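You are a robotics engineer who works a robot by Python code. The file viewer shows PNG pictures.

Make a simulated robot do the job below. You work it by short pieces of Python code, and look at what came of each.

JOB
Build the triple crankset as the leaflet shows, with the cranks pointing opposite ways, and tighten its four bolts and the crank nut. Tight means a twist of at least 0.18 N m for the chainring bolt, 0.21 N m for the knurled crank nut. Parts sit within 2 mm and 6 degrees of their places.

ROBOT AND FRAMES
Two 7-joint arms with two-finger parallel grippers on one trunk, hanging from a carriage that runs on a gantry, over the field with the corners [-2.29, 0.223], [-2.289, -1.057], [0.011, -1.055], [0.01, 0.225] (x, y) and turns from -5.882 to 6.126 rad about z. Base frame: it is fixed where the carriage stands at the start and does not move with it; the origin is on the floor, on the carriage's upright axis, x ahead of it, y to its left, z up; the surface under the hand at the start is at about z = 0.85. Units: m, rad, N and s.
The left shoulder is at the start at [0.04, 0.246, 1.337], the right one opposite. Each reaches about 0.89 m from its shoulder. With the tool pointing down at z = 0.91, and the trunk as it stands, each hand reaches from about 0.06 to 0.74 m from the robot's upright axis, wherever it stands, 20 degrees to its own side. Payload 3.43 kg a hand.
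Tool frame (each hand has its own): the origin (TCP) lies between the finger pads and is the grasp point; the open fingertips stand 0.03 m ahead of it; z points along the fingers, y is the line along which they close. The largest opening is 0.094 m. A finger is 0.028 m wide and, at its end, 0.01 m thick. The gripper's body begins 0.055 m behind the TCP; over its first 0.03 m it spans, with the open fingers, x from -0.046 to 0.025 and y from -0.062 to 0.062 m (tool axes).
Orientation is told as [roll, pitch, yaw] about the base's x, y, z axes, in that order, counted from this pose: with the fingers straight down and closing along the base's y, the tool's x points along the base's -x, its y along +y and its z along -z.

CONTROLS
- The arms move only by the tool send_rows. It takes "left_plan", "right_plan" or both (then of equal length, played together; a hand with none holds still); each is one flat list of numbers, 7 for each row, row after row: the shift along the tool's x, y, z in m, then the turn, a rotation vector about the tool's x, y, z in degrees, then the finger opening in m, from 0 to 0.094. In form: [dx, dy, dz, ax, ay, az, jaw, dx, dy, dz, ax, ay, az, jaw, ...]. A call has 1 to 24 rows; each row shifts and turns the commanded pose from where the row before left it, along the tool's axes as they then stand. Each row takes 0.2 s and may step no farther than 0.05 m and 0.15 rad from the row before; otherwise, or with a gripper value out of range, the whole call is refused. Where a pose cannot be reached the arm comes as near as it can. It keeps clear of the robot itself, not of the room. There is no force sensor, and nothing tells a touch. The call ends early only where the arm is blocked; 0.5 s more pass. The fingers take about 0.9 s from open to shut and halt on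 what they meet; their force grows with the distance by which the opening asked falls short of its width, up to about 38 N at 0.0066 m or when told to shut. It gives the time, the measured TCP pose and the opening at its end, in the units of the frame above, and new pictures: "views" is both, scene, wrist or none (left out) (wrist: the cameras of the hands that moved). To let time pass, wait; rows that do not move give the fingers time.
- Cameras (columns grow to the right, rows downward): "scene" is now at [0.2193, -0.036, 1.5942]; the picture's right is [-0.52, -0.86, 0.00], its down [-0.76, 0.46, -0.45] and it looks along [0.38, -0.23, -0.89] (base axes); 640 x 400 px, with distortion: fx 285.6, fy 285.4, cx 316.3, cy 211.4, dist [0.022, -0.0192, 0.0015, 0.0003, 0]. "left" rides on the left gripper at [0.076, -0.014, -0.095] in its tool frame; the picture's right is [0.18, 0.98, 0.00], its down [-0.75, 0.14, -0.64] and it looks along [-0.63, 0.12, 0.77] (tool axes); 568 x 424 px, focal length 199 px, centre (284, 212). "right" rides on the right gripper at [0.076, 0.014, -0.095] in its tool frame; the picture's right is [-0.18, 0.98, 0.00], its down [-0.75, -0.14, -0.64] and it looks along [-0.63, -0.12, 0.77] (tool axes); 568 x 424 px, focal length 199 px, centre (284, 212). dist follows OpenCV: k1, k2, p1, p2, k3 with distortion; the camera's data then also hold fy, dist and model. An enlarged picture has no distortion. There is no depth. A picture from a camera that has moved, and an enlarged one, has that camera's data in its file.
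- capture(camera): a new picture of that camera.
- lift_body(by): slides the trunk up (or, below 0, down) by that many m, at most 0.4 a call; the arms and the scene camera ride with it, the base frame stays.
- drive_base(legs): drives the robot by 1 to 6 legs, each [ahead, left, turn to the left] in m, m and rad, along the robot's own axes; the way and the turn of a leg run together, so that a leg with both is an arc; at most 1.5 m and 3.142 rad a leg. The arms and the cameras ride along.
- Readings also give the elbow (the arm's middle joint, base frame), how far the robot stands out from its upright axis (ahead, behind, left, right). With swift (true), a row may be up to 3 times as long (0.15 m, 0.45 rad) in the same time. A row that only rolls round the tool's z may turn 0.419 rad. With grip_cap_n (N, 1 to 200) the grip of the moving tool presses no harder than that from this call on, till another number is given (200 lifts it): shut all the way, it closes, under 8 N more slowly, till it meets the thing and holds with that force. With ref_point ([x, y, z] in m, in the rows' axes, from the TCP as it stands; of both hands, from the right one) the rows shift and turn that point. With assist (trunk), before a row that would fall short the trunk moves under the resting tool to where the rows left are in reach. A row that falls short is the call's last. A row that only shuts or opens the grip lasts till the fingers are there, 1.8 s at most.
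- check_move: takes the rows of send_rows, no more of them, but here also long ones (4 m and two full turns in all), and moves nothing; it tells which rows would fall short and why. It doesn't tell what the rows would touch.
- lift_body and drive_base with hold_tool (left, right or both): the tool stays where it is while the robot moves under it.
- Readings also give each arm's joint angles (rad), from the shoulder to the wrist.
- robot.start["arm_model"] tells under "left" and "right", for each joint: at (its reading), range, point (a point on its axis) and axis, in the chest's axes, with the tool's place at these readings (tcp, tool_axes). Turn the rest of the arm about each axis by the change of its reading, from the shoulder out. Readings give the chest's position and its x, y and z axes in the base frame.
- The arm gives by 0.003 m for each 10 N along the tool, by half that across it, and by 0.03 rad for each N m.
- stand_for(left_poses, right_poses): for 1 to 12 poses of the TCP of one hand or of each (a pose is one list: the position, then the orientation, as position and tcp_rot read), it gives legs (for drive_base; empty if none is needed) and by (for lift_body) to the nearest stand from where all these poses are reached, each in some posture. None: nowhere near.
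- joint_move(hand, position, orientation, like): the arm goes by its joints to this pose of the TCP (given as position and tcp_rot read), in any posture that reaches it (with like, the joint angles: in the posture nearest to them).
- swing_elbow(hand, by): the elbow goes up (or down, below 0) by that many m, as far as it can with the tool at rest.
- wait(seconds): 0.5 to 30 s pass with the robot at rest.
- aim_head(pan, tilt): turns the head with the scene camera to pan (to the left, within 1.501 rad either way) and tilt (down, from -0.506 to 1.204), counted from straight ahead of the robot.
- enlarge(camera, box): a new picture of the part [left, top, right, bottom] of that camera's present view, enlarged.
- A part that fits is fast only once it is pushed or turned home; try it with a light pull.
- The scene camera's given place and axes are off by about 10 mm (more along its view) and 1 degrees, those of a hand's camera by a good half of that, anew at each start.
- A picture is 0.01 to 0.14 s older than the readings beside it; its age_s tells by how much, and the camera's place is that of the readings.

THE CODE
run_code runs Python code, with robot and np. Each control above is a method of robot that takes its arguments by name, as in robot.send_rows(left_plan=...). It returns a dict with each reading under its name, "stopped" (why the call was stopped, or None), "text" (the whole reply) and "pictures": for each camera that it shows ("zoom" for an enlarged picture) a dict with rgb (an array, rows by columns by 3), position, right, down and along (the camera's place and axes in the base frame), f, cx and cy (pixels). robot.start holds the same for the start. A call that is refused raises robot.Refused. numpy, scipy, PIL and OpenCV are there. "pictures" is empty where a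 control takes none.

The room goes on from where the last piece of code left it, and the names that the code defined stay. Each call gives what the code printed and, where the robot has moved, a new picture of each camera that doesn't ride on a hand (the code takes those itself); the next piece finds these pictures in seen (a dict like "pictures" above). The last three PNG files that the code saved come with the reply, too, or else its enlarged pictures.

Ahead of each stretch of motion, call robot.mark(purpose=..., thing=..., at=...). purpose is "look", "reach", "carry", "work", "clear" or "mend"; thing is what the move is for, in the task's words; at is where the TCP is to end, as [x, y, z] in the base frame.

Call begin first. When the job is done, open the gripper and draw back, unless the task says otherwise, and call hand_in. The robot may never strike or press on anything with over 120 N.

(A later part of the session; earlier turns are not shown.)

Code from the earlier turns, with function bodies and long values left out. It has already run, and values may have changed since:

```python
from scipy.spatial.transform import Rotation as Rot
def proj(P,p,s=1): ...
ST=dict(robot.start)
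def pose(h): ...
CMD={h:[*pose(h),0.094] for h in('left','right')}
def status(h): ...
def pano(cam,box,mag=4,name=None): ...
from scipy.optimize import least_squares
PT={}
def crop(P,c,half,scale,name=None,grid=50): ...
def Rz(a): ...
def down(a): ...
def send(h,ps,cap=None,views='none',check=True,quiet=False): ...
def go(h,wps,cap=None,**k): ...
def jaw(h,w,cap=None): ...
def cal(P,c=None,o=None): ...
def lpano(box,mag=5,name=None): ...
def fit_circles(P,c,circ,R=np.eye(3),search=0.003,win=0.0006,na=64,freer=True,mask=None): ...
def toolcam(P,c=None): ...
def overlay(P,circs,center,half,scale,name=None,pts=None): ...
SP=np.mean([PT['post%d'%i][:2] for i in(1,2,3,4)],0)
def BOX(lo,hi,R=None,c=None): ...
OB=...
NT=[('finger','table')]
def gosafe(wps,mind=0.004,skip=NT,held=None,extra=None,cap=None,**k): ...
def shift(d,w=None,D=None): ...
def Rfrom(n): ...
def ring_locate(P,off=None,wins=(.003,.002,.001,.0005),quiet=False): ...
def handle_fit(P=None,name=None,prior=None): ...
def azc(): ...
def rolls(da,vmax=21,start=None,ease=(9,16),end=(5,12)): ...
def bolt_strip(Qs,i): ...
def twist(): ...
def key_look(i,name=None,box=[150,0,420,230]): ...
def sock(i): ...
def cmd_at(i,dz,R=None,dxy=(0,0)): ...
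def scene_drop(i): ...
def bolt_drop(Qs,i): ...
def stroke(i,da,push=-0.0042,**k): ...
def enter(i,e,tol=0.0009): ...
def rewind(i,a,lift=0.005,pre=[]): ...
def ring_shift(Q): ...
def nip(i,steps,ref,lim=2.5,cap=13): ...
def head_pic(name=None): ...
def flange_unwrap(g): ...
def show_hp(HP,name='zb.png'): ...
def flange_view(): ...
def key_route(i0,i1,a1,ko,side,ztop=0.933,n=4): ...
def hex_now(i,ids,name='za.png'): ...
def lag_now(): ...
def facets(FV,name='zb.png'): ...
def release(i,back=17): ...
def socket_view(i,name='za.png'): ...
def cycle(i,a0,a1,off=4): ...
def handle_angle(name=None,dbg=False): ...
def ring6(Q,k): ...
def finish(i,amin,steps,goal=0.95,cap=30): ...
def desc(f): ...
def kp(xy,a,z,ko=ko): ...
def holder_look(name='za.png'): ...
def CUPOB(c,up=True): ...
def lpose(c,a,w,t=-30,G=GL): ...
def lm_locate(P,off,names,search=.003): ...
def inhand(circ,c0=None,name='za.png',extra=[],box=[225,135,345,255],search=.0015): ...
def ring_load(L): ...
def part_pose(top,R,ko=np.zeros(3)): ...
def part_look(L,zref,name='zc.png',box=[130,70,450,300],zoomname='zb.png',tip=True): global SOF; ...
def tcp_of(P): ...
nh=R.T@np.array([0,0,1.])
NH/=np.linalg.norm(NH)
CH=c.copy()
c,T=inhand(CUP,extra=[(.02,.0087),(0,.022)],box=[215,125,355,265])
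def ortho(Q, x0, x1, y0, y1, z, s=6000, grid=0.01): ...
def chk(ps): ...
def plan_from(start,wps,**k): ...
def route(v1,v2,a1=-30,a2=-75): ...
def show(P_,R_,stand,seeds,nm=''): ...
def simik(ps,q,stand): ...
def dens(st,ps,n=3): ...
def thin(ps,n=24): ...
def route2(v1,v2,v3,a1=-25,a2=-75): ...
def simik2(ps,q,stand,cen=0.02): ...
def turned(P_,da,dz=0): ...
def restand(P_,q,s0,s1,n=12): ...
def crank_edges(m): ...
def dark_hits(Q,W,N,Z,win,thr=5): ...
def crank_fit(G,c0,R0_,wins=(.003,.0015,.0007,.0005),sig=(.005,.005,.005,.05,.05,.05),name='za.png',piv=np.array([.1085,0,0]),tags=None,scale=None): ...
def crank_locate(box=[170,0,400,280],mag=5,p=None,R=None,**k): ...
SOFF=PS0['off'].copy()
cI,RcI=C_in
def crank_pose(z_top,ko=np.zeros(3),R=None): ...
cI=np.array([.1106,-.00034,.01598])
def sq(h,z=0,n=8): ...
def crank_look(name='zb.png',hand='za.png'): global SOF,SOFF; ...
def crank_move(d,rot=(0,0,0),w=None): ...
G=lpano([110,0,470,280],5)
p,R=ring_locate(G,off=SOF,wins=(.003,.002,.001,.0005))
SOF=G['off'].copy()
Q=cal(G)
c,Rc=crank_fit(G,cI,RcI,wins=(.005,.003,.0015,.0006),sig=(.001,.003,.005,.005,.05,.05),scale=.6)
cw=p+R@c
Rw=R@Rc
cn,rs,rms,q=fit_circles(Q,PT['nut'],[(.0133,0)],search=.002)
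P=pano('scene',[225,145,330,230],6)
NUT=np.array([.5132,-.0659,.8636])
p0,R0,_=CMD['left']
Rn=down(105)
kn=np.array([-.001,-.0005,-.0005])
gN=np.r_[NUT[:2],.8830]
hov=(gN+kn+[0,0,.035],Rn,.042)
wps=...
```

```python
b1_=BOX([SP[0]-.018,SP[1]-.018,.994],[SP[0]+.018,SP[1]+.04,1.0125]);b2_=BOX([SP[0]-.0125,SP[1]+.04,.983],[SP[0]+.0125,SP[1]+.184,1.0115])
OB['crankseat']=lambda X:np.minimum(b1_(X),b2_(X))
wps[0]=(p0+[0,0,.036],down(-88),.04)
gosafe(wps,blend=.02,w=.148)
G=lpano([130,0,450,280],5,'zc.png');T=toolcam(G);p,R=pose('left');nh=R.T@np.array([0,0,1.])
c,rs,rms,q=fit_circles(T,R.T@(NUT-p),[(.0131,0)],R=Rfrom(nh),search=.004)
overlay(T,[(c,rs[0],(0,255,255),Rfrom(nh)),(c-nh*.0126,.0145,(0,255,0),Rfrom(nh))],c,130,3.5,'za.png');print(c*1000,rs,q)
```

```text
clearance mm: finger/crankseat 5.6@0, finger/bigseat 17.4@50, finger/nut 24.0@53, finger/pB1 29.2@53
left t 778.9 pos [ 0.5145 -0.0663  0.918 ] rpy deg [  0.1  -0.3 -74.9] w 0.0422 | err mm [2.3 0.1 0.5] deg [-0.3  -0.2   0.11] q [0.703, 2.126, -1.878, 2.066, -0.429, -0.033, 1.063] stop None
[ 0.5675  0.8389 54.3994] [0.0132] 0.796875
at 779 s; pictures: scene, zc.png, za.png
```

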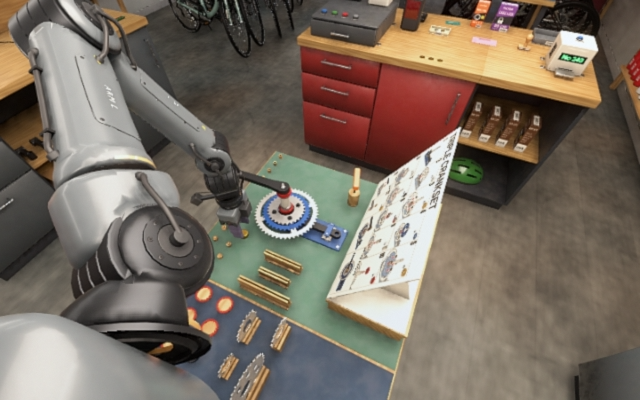

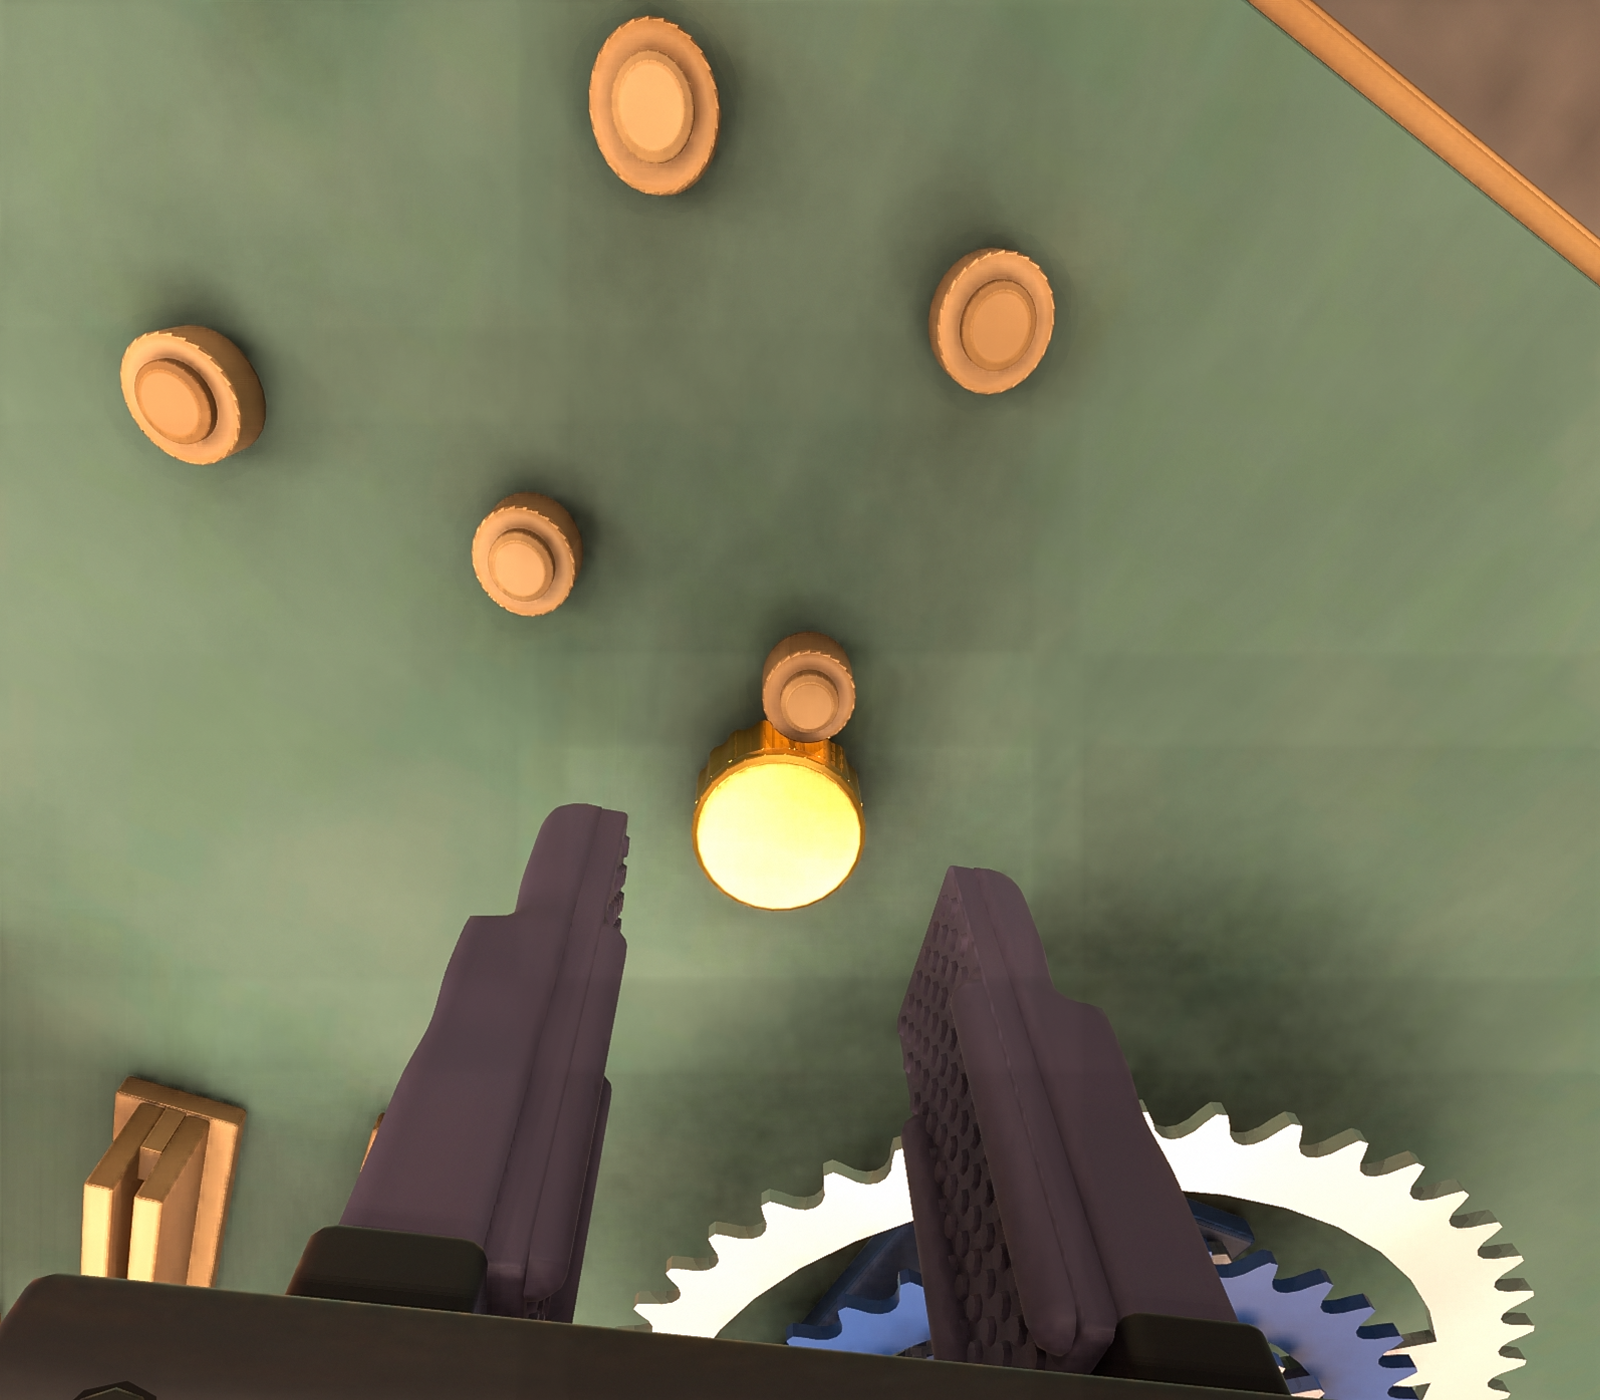

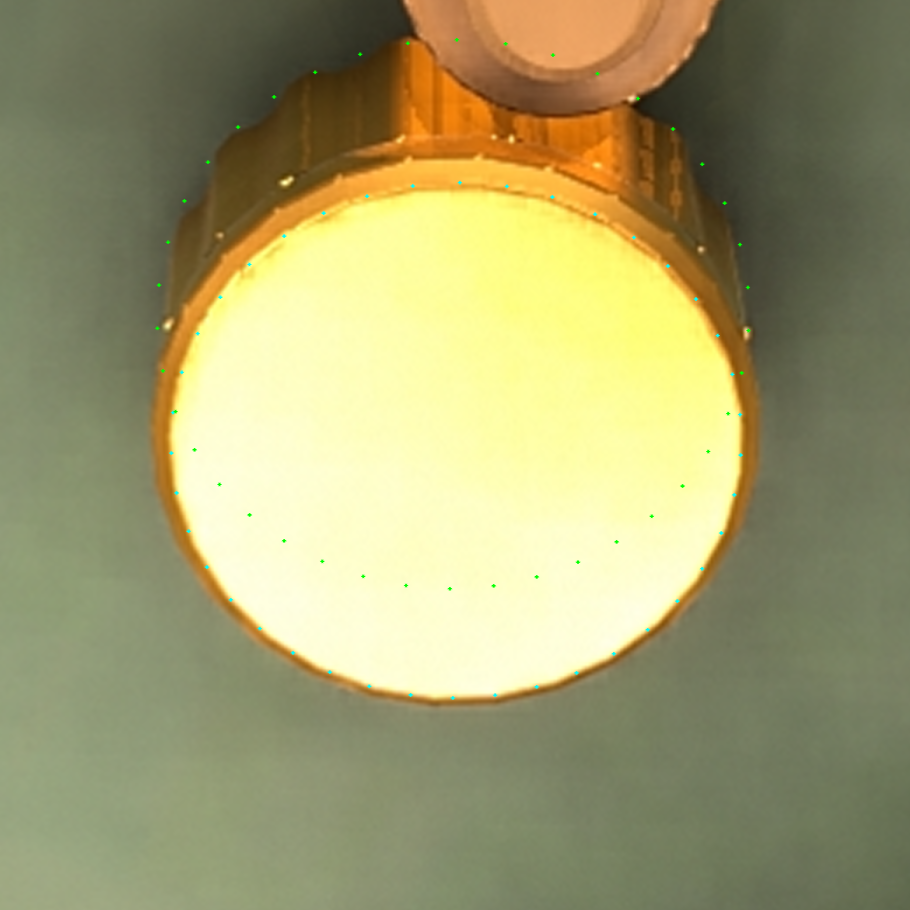

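```python
def peg_locate(G,names=('pA1','pA2','pB1','pB2'),off=np.zeros(6)):
    G['off']=np.array(off);Q=cal(G);X=[];uv=[]
    for k in names:
        c1,rs,rms,q=fit_circles(Q,PT[k],[(.0036,0)],search=.003);c2,rs2,_,q2=fit_circles(Q,c1-[0,0,.0002],[(rs[0],0)],search=0,win=.0003)
        print('  ',k,((c1-PT[k])*1000).round(2),(rs*1000).round(2),round(q,2))
        if q>.5: X.append(PT[k]);uv.append(proj(Q,c1))
    X=np.array(X);uv=np.array(uv)
    s=least_squares(lambda o:np.r_[(proj(cal(G,None,o),X)-uv).ravel()/1.5,(o-off)/np.repeat([.003,.003],3)],np.array(off),x_scale=.001);G['off']=s.x;print(s.fun.round(1))
    p,R=tcp_of(G);print('  true',p,'-cmd',((p-CMD['left'][0])*1000).round(2));return p,R
p,R=peg_locate(G)
T=toolcam(G);nh=R.T@np.array([0,0,1.])
c,rs,rms,q=fit_circles(T,R.T@(NUT-p),[(.0131,0)],R=Rfrom(nh),search=.004);print(c*1000,rs,q,p+R@c)
```

```text
pA1 [0.09 0.22 0.  ] [3.8] 0.44
   pA2 [0.34 0.48 0.  ] [3.78] 0.61
   pB1 [ 0.87 -0.22  0.  ] [3.56] 0.77
   pB2 [ 0.33 -0.75  0.  ] [3.56] 0.61
[-0.5  0.4  0.4  1.1  0.3 -1.5 -0.2 -0.1 -0.8 -0.  -0.3 -0.2]
  true [ 0.5132 -0.0677  0.9137] -cmd [ 1.02 -1.3  -3.76]
[ 2.8042  0.3718 50.1256] [0.0128] 0.765625 [ 0.513  -0.0651  0.8636]
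at 779 s; pictures: none, as the robot has not moved
```

```python
G.pop('off');p,R=ring_locate(G,wins=(.004,.003,.002,.001,.0005));nh=R.T@np.array([0,0,1.])
c,rs,rms,q=fit_circles(T,R.T@(NUT-p),[(.0131,0)],R=Rfrom(nh),search=.004);print(c*1000,rs,q,p+R@c)
if abs(p[2]-.9175)<.0015:
    d=R@(c-np.array([0,0,.0198]));print(d*1000)
    gosafe([shift(d,w=.038)],v=.02,skip=NT+[('finger','nut')],mind=.002)
    G=lpano([200,100,380,260],6);T=toolcam(G);p,R=pose('left');nh=R.T@np.array([0,0,1.])
    c,rs,rms,q=fit_circles(T,np.array([0,0,.0198]),[(.0131,0)],R=Rfrom(nh),search=.003)
    overlay(T,[(c,rs[0],(0,255,255),Rfrom(nh)),(c-nh*.0126,.0145,(0,255,0),Rfrom(nh))],c,230,2.2,'za.png');print(c*1000,rs,q)
```

```text
true tcp [ 0.5138 -0.0682  0.9172] - cmd mm [ 1.6  -1.76 -0.31] deg [-0.13 -0.16  0.13] edges 120/120
[ 1.0027  0.7443 53.5894] [0.0131] 0.828125 [ 0.5144 -0.0671  0.8636]
[  0.554    1.0844 -33.7905]
  clearance mm: finger/pB1 10.8@7, finger/pB2 12.8@5, finger/bigseat 17.1@4, bump/blueseat 40.2@7
left t 780.4 pos [ 0.5153 -0.0655  0.8842] rpy deg [  0.1  -0.1 -74.8] w 0.0432 | err mm [ 2.5 -0.2  0.5] deg [-0.1  -0.09  0.23] q [0.714, 2.028, -1.953, 1.997, -0.36, -0.056, 1.068] stop None
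[-0.1489 -0.4438 19.7999] [0.013] 0.96875
at 780 s; pictures: scene, za.png
```

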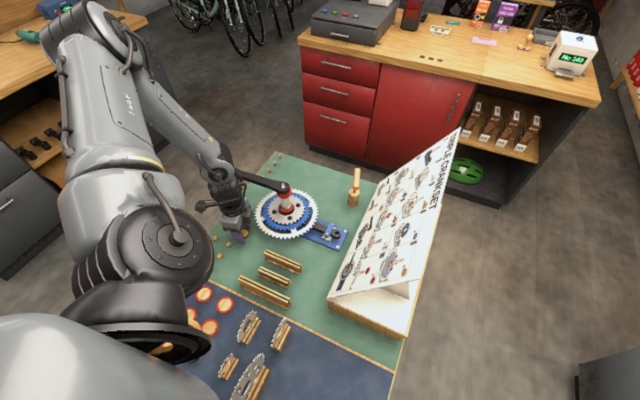

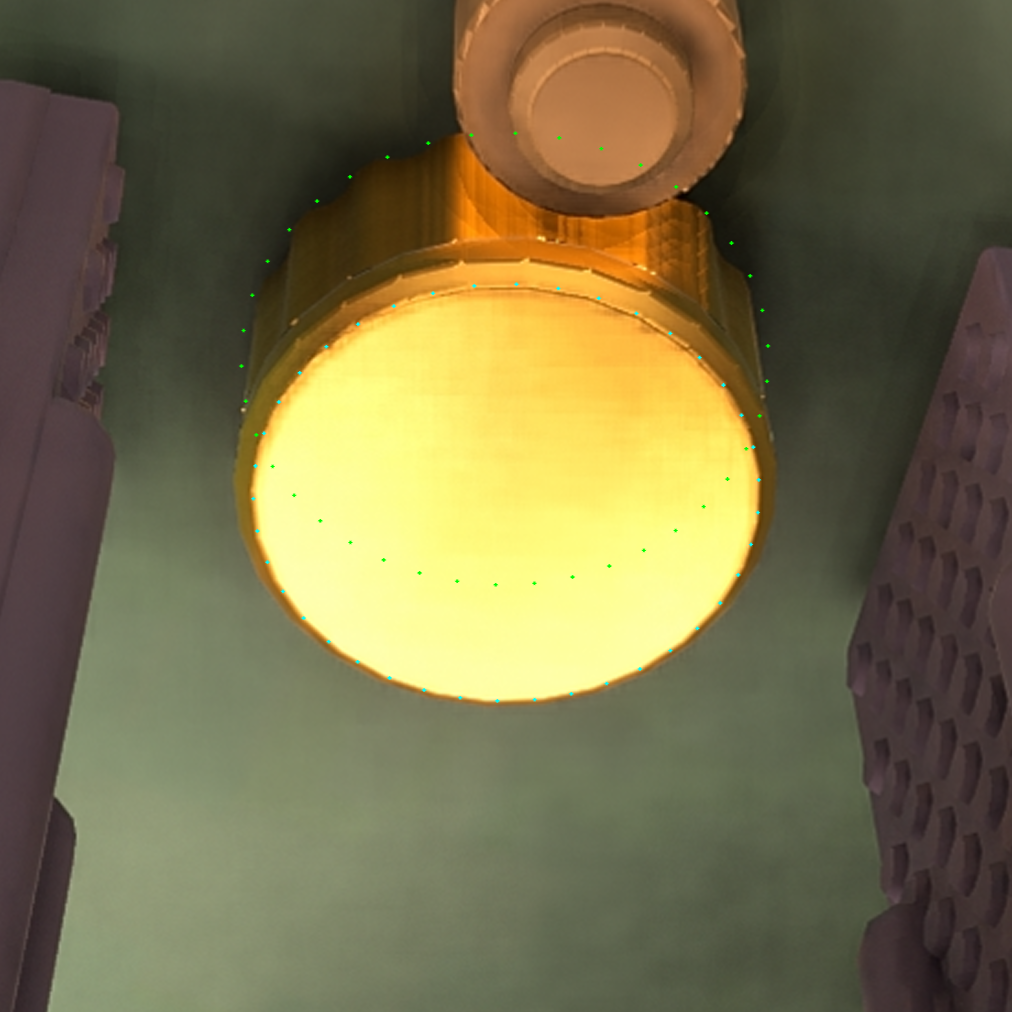

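```python
jaw('left',0.0,cap=20)
def nut_in_hand(z=None,name='za.png'):
    G=lpano([215,110,365,250],6);T=toolcam(G);Rr=Rfrom(NH)
    c,rs,rms,q=fit_circles(T,CH if z is None else np.r_[CH[:2],z],[(.0131,-1)],R=Rr,search=.002)
    overlay(T,[(c,rs[0],(0,255,255),Rr),(c-NH*.0126,.0143,(0,255,0),Rr)],c,200,2.4,name);print('  nut in hand',(c*1000).round(2),'r %.2f q %.2f'%(rs[0]*1000,q));return c,rs[0],T
CH=c.copy();p,R=pose('left');NH=R.T@np.array([0,0,1.]);print(NH)
c,r_,T=nut_in_hand();CH=c.copy();RN0=r_
```

```text
left t 781.8 pos [ 0.5152 -0.0654  0.884 ] rpy deg [  0.1  -0.1 -74.8] w 0.0271 | err mm [ 2.4 -0.1  0.3] deg [-0.1  -0.09  0.23] q [0.714, 2.028, -1.953, 1.997, -0.358, -0.056, 1.068] stop None
[-0.002  0.001 -1.   ]
  nut in hand [-0.1 -0.1 19.8] r 13.02 q 0.70
at 782 s; pictures: scene, za.png
```

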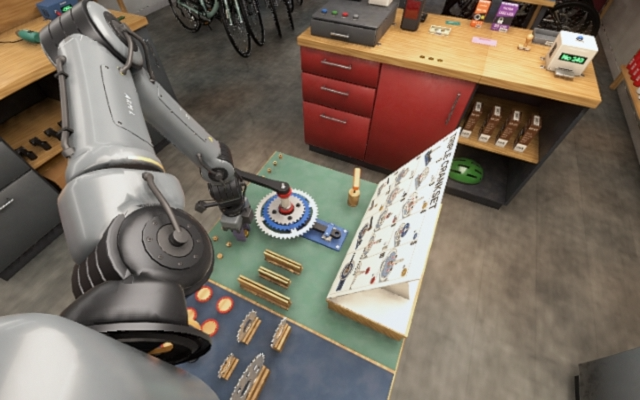

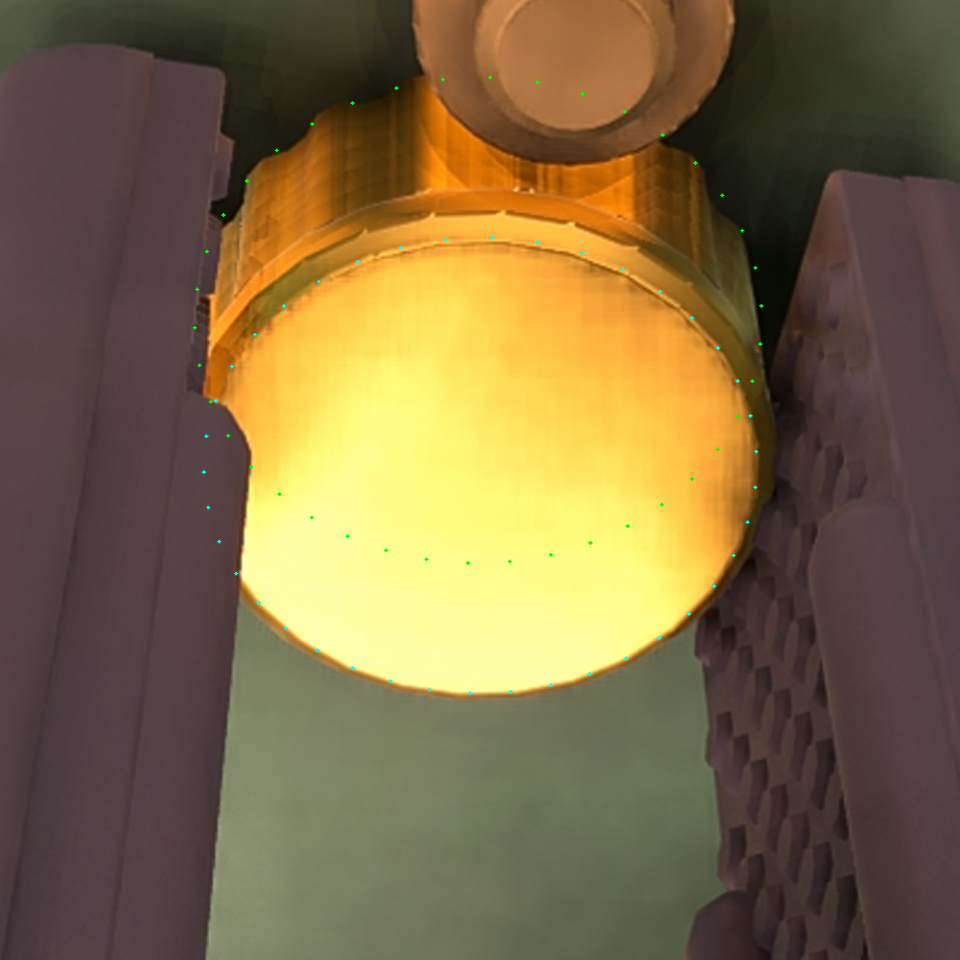

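```python
OB.pop('nut');NL=.0126
th=np.linspace(0,2*np.pi,20,endpoint=False)
NLOAD=np.vstack([CH+np.c_[r*np.cos(th),r*np.sin(th),0*th+h] for h,r in[(0,.014),(NL,.0142),(NL,.009),(NL,.004)]])
p0,R0,_=CMD['left'];A0=185;ko=np.array([-.001,.0003,0])
end=part_pose(np.r_[SP,1.0212+.005+NL],down(A0),ko)
wps=[(p0+[.0005,-.002,.03],down(108),0),(np.array([.525,-.075,1.0]),down(135),0),(np.array([.565,-.11,1.078]),down(160),0),(end[0]+[0,0,.018],down(A0),0),end]
robot.mark(purpose='carry',thing='crank nut',at=list(end[0]))
gosafe(wps,held=.0271,extra=NLOAD,skip=NT+[('load','table'),('load','pB1')],blend=.025)
c,r_,T=nut_in_hand()
def nut_look(zref=1.0212,name='zc.png',box=[110,0,470,280]):
    global SOF
    G=lpano(box,5,name);p,R=ring_locate(G,off=SOF,wins=(.004,.002,.001,.0005),quiet=True);SOF=G['off'].copy()
    n=R@NH;bot=p+R@CH-n*NL;e=np.r_[bot[:2]-SP,bot[2]-zref]
    print('  nut bottom-axis mm',(e*1000).round(2),'tilt',np.degrees(n[:2]).round(2),'true-cmd',((p-CMD['left'][0])*1000).round(1),'t',ST['time']);return e,p,R,cal(G)
e,p,R,Q=nut_look()
P=pano('scene',[235,150,340,235],6);QS=ring_locate(P,off=SOFF,wins=(.003,.0015,.001));SOFF=P['off'].copy()
overlay(QS,[(np.r_[SP,1.0212],.003,(0,255,255)),(p+R@CH-[0,0,NL],.014,(0,255,0))],np.r_[SP,1.025],80,6,'zb.png')
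```

```text
clearance mm: load/thread 4.7@27, finger/pB1 5.9@0, finger/thread 11.5@27, load/crankseat 13.7@27
left t 785.2 pos [ 0.6257 -0.1592  1.0588] rpy deg [-0.2 -0.3  5.2] w 0.0271 | err mm [3.1 0.5 0.2] deg [-0.2  -0.36  0.16] q [0.703, 2.143, -1.204, 1.998, -1.019, 0.223, 2.625] stop None
  nut in hand [-0.13 -0.23 19.8 ] r 13.04 q 0.81
  nut bottom-axis mm [1.5  0.19 5.16] tilt [-0.17  0.12] true-cmd [ 2.4 -0.1  0.2] t 785.2
  scene off [ 1.1 -0.  -2.   1.9 -0.7  1.5] edges 419
at 785 s; pictures: scene, za.png, zc.png, zb.png
```

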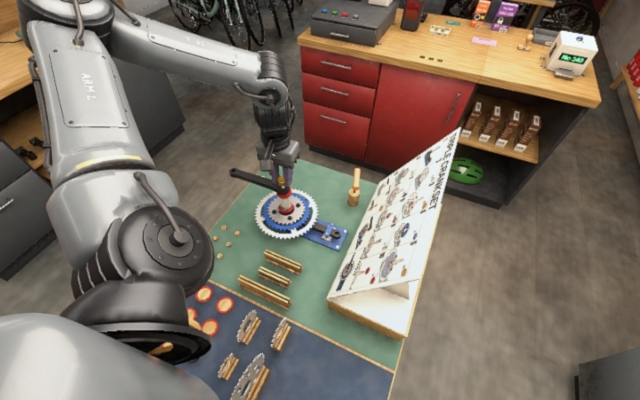

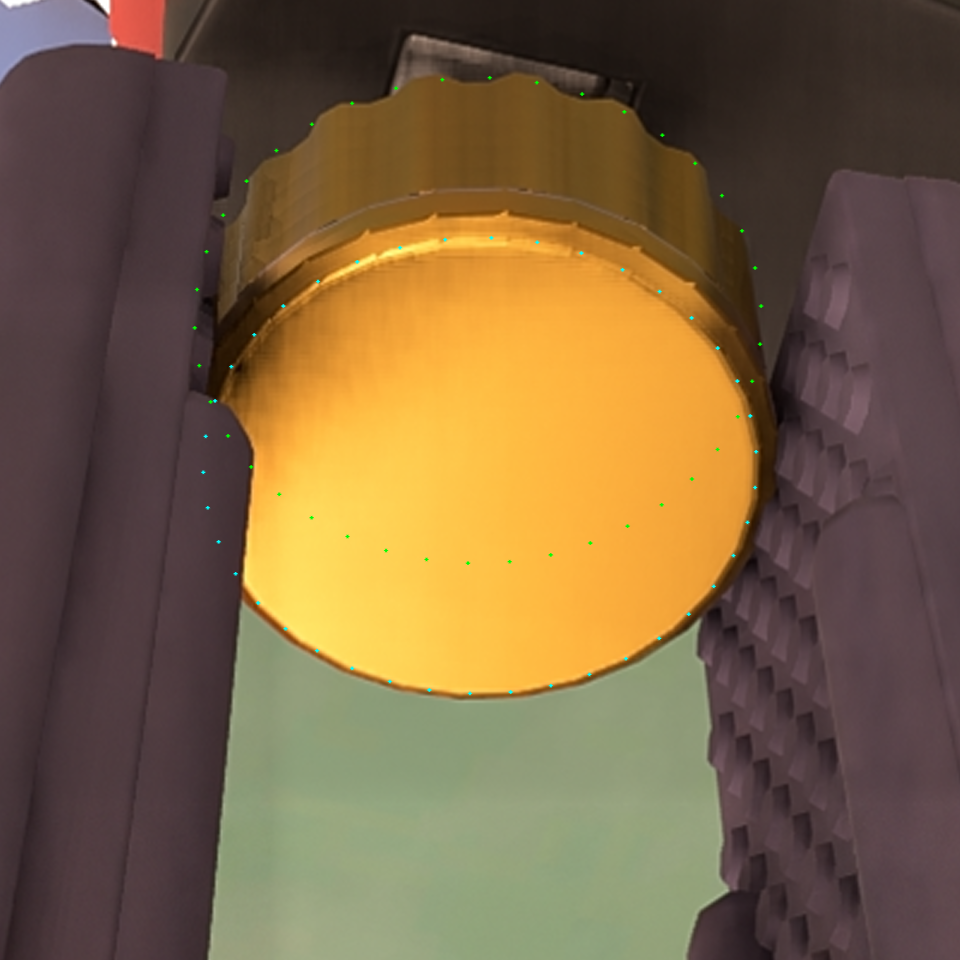

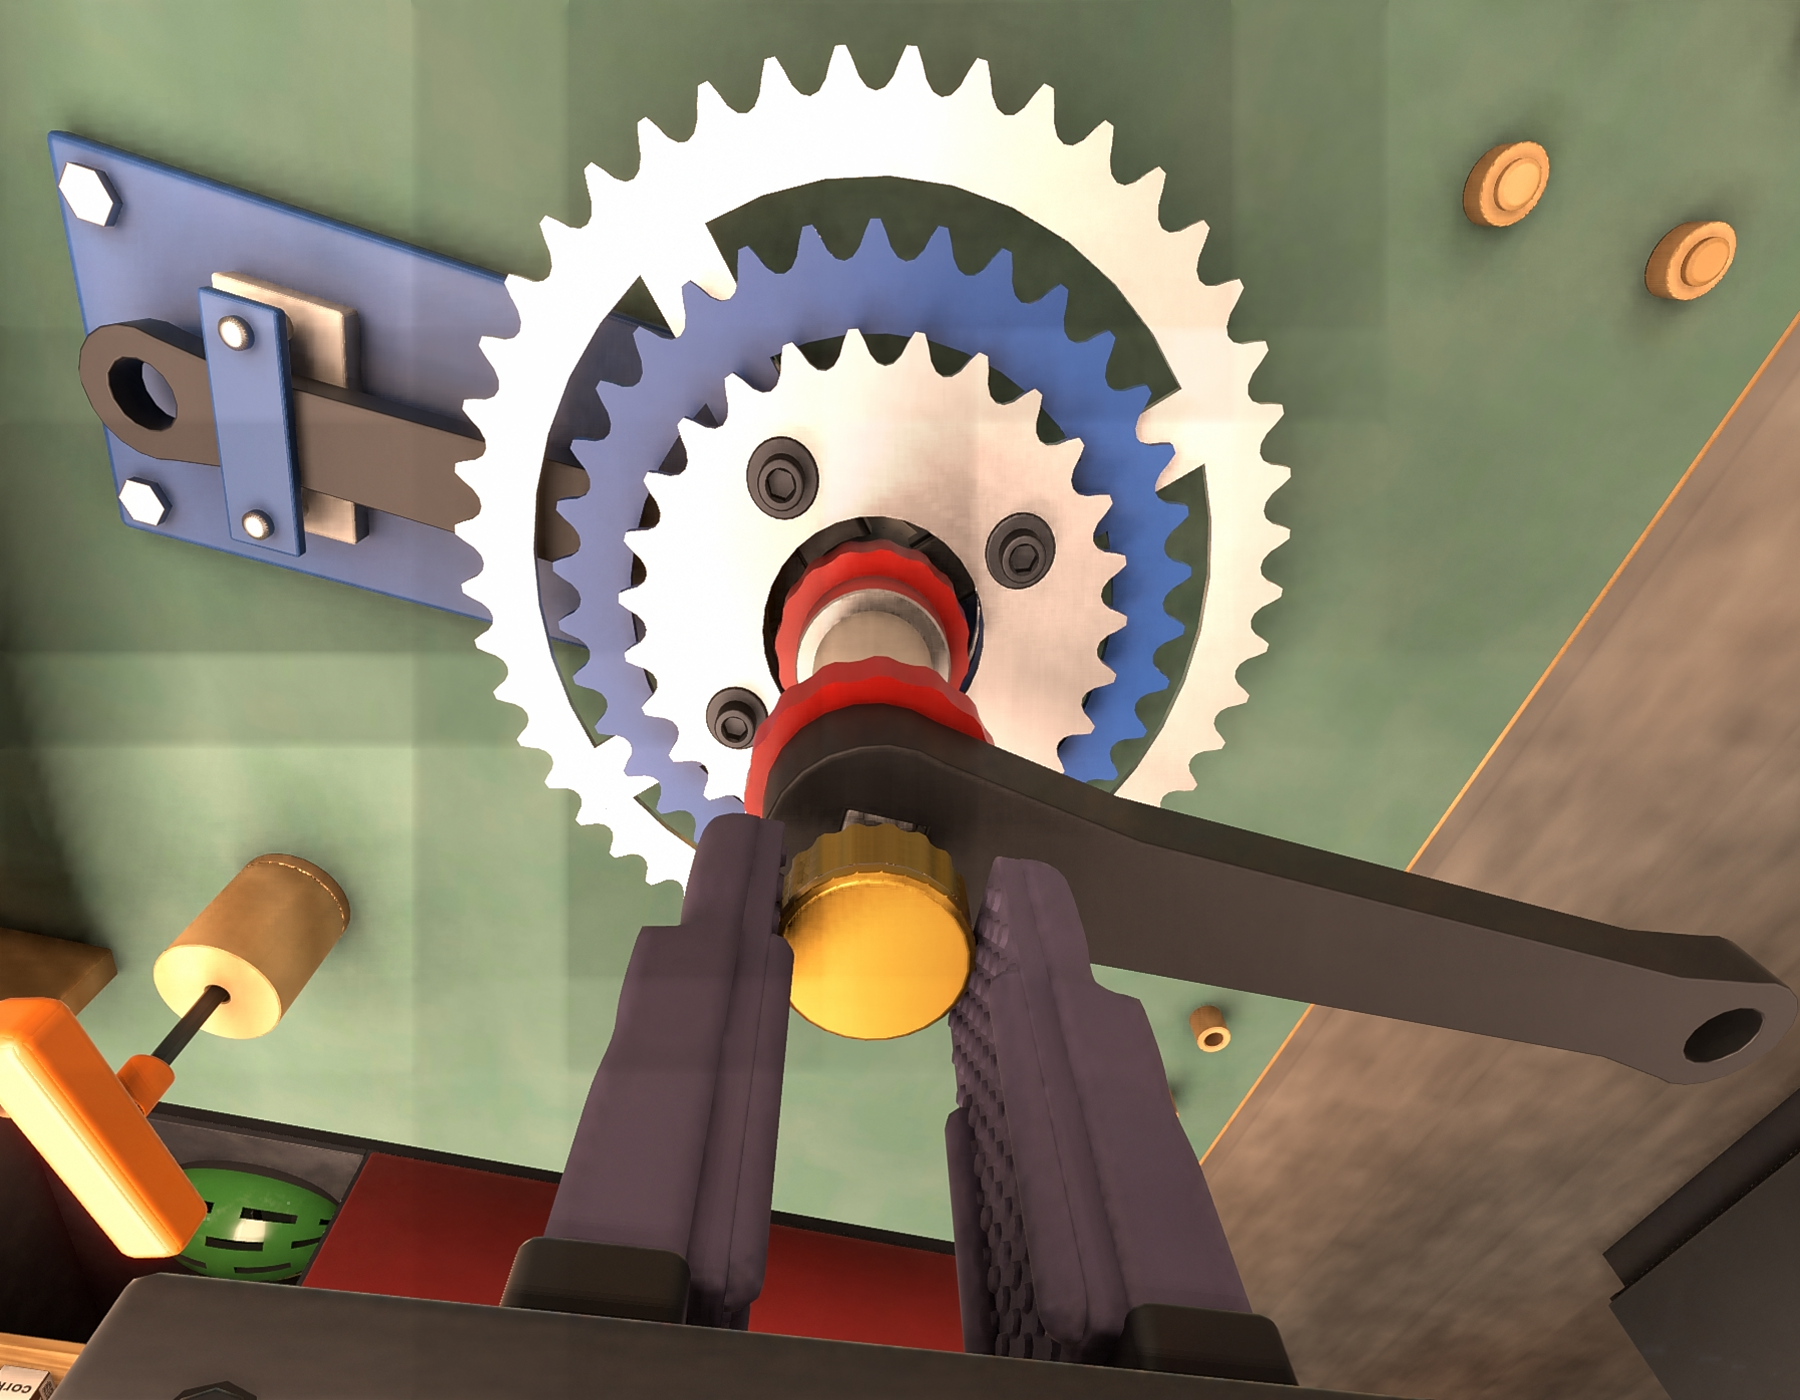

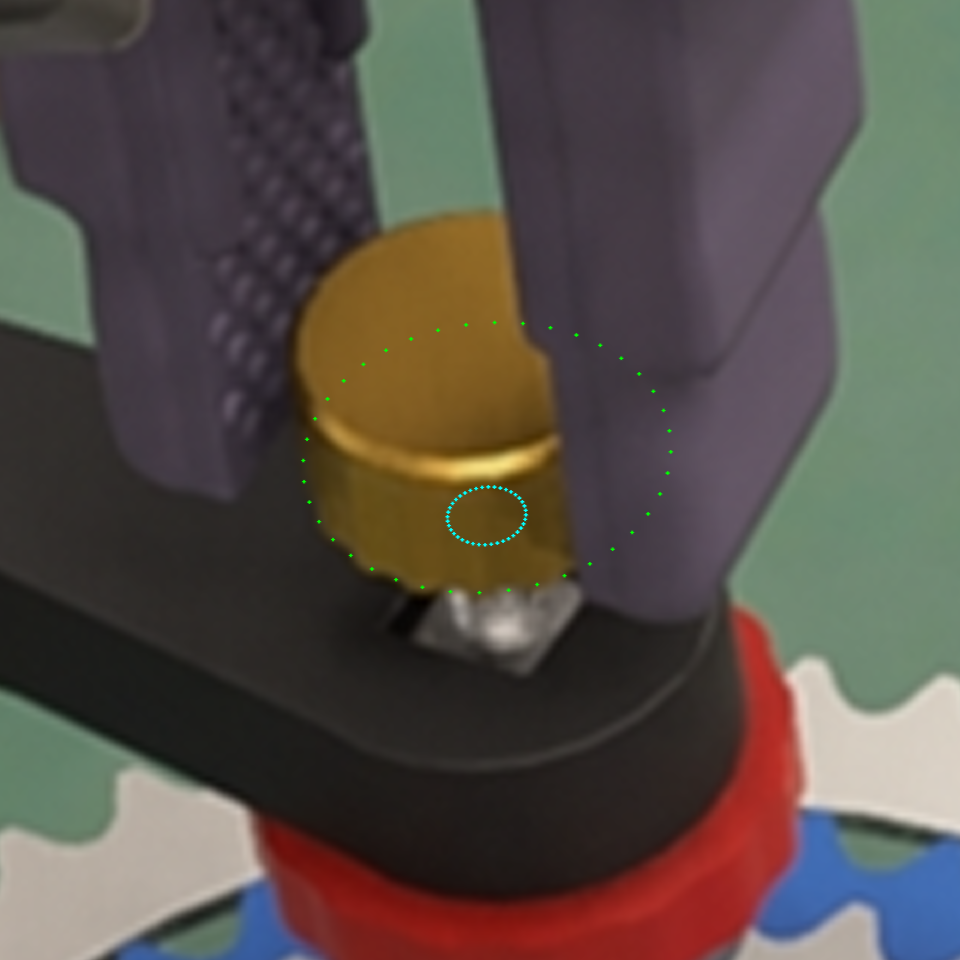

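```python
CH=np.array([-.00012,-.00018,.0198])
go('left',[shift([-.0012,-.0002,-.004])],v=.004,vend=.002)
e,p,R,Q=nut_look(name=None)
def nut_scene(p,R,name='zb.png'):
    global SOFF
    P=pano('scene',[235,150,340,235],6);QS=ring_locate(P,off=SOFF,wins=(.003,.0015,.001));SOFF=P['off'].copy()
    overlay(QS,[(np.r_[SP,1.0212],.003,(0,255,255)),(p+R@CH-[0,0,NL],.014,(0,255,0))],np.r_[SP,1.02],80,6,name);return QS
QS=nut_scene(p,R)
```

```text
left t 786.0 pos [ 0.625  -0.1591  1.0556] rpy deg [-0.2 -0.2  5. ] w 0.0271 | err mm [3.6 0.8 1. ] deg [-0.21 -0.25  0.04] q [0.703, 2.142, -1.216, 2.002, -1.011, 0.218, 2.625] stop None
  nut bottom-axis mm [-0.2   0.81  1.66] tilt [-0.11  0.13] true-cmd [1.9 0.8 0.7] t 786.0
  scene off [ 1.  -0.  -2.   2.1 -0.9  1.5] edges 419
at 786 s; pictures: scene, zb.png
```

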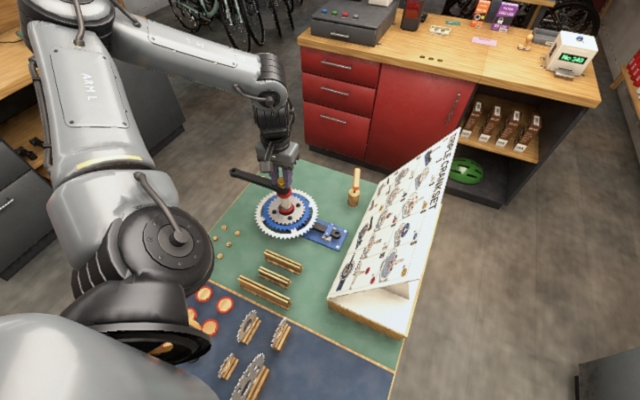

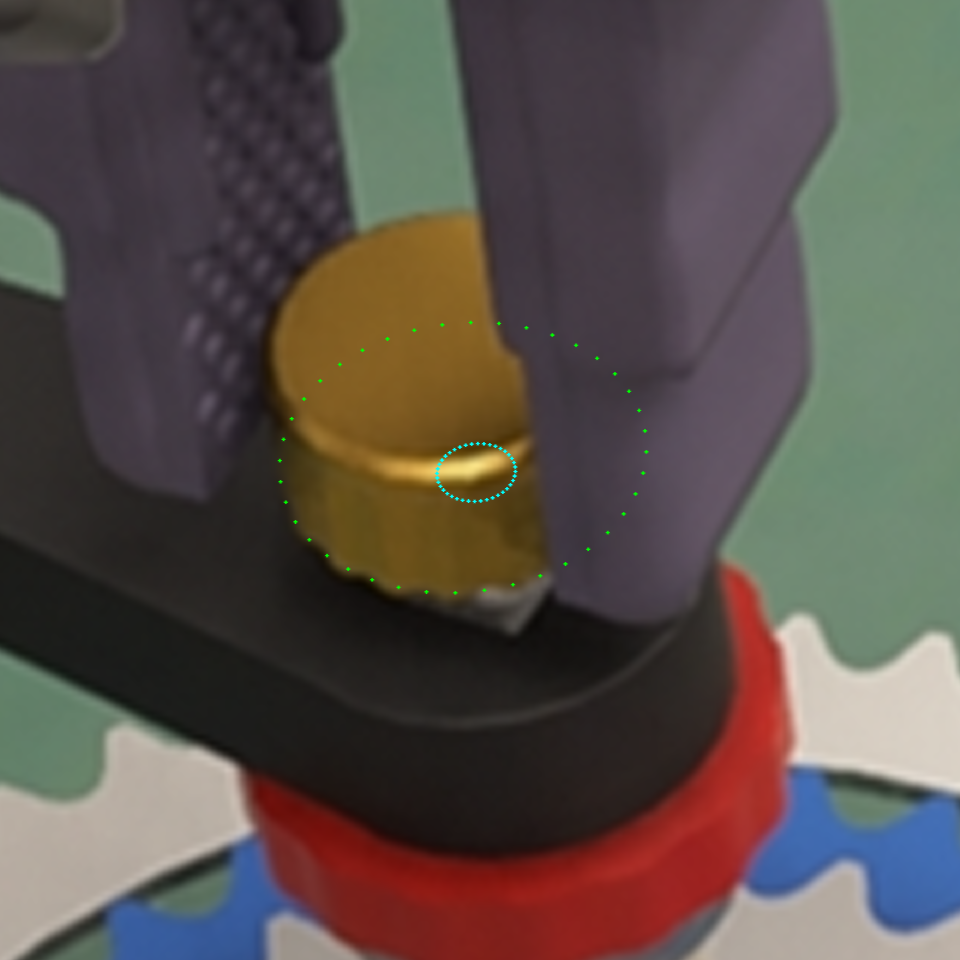

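```python
go('left',[shift([.0002,-.0007,-.0008]),shift([.0002,-.0007,-.0052])],v=.002,vend=.0015,blend=.0005)
e,p,R,Q=nut_look(name=None);c,r_,T=nut_in_hand()
```

```text
left t 787.1 pos [ 0.6245 -0.1598  1.0507] rpy deg [-0.2 -0.2  5. ] w 0.0271 | err mm [2.9 0.8 1.3] deg [-0.21 -0.25  0.04] q [0.702, 2.133, -1.222, 1.998, -1.004, 0.209, 2.628] stop None
  nut bottom-axis mm [ 0.33 -0.36 -2.79] tilt [-0.08  0.13] true-cmd [2.2 0.4 1.4] t 787.1
  nut in hand [-0.12 -0.24 19.8 ] r 13.04 q 0.80
at 787 s; pictures: scene, za.png
```

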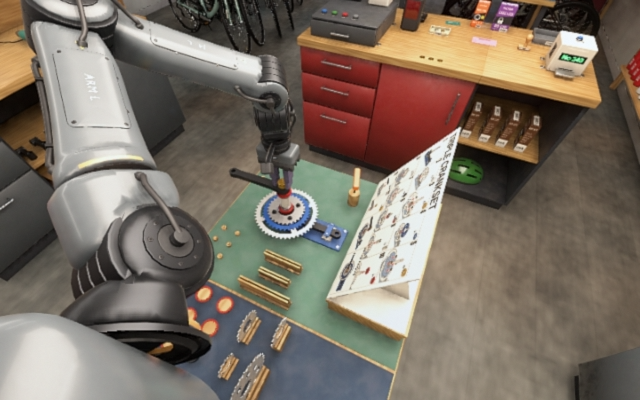

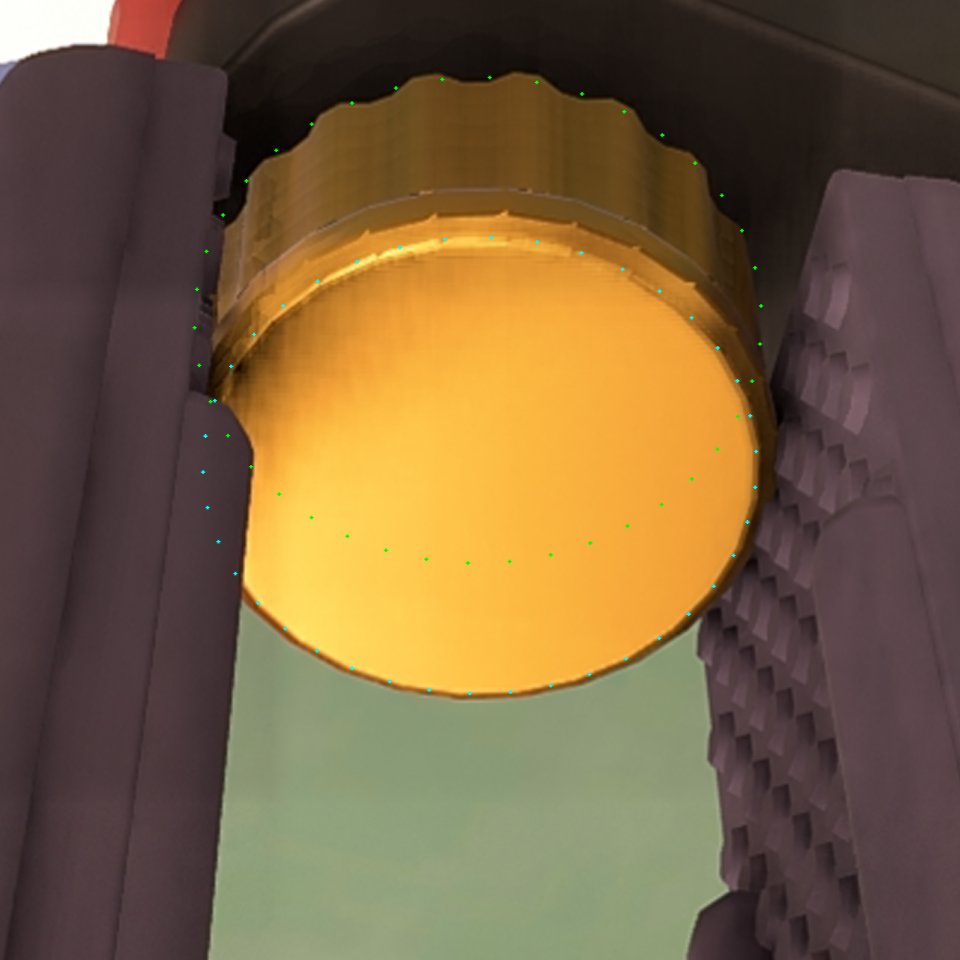

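```python
go('left',[shift([-.0001,.0001,-.003])],v=.002,vend=.0015)
e,p,R,Q=nut_look(name=None);c,r_,T=nut_in_hand()
```

```text
left t 788.0 pos [ 0.6247 -0.1606  1.0486] rpy deg [-0.1 -0.4  4.9] w 0.0271 | err mm [ 3.2 -0.1  2.2] deg [-0.08 -0.41 -0.07] q [0.702, 2.129, -1.227, 2.0, -1.0, 0.201, 2.63] stop None
  nut bottom-axis mm [ 0.31 -0.08 -4.87] tilt [-0.29 -0.01] true-cmd [2.2 0.5 2.3] t 788.0
  nut in hand [-0.05 -0.28 19.8 ] r 12.99 q 0.78
at 788 s; pictures: scene, za.png
```

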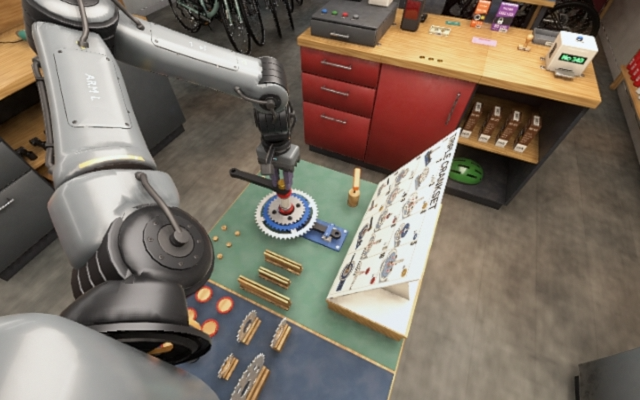

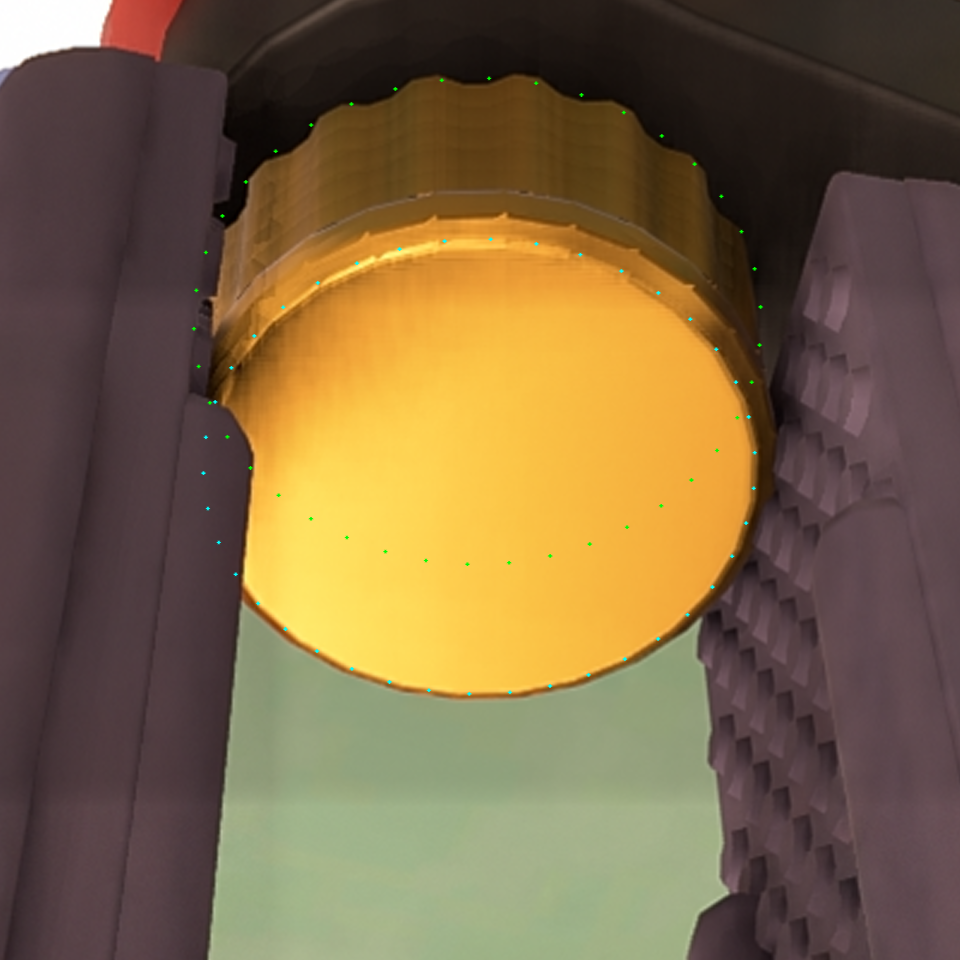

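```python
robot.mark(purpose='work',thing='crank nut',at=[SP[0],SP[1],1.043])
NT_=[0.];NLOG=[]
def nut_state(name='za.png'):
    G=lpano([110,0,470,280],5);global SOF
    p,R=ring_locate(G,off=SOF,wins=(.004,.002,.001,.0005),quiet=True);SOF=G['off'].copy()
    Z=lpano([215,110,365,250],6);Z['off']=SOF.copy();Q=cal(Z)
    # height of the nut's top from its rim, taking it to be on the spindle's axis
    c0=p+R@CH;c,rs,rms,q=fit_circles(Q,c0,[(.01302,-1)],search=.003)
    d=c-Q['position'];h=d[:2]/np.linalg.norm(d[:2]);t=((SP-Q['position'][:2])@h)/(d[:2]@h);top=Q['position']+t*d
    overlay(Q,[(c,rs[0],(0,255,255))],c,200,2.4,name)
    print('  turned %.0f  top z %.2f (in-hand %.2f) side %.2f r %.2f q %.2f | tcp-axis'%(NT_[0],top[2]*1000,c0[2]*1000,np.linalg.norm(top[:2]-SP)*1000,rs[0]*t*1000,q),((p[:2]-SP)*1000).round(2),'z %.2f'%(p[2]*1000),'true-cmd',((p-CMD['left'][0])*1000).round(1),'twist %.2f w %.4f az %.0f'%(twist(),ST['left_width'],azc()))
    NLOG.append((NT_[0],top[2],azc(),Q));return top,p,R,Q
top,p,R,Q=nut_state('zb.png')
q=shift([0,0,-.0015]);send('left',[q]+rolls(-315,start=q),quiet=True);NT_[0]+=315;status('left')
top,p,R,Q=nut_state()
```

```text
turned 0  top z 1029.15 (in-hand 1028.92) side 0.26 r 12.98 q 0.77 | tcp-axis [-0.    0.05] z 1048.72 true-cmd [2.2 0.5 2.3] twist -0.07 w 0.0271 az -175
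left t 792.0 pos [ 0.6244 -0.1593  1.0471] rpy deg [-0.1  0.1 50.1] w 0.0271 | err mm [2.9 1.2 2.2] deg [-0.12  0.03  0.13] q [-0.113, 2.386, -1.072, 2.042, -0.239, 0.354, -2.597] stop None
  turned 315  top z 1028.18 (in-hand 1027.40) side 0.06 r 13.01 q 0.88 | tcp-axis [0.08 0.36] z 1047.20 true-cmd [2.3 0.8 2.3] twist 0.13 w 0.0271 az -130
at 792 s; pictures: scene, zb.png, za.png
```

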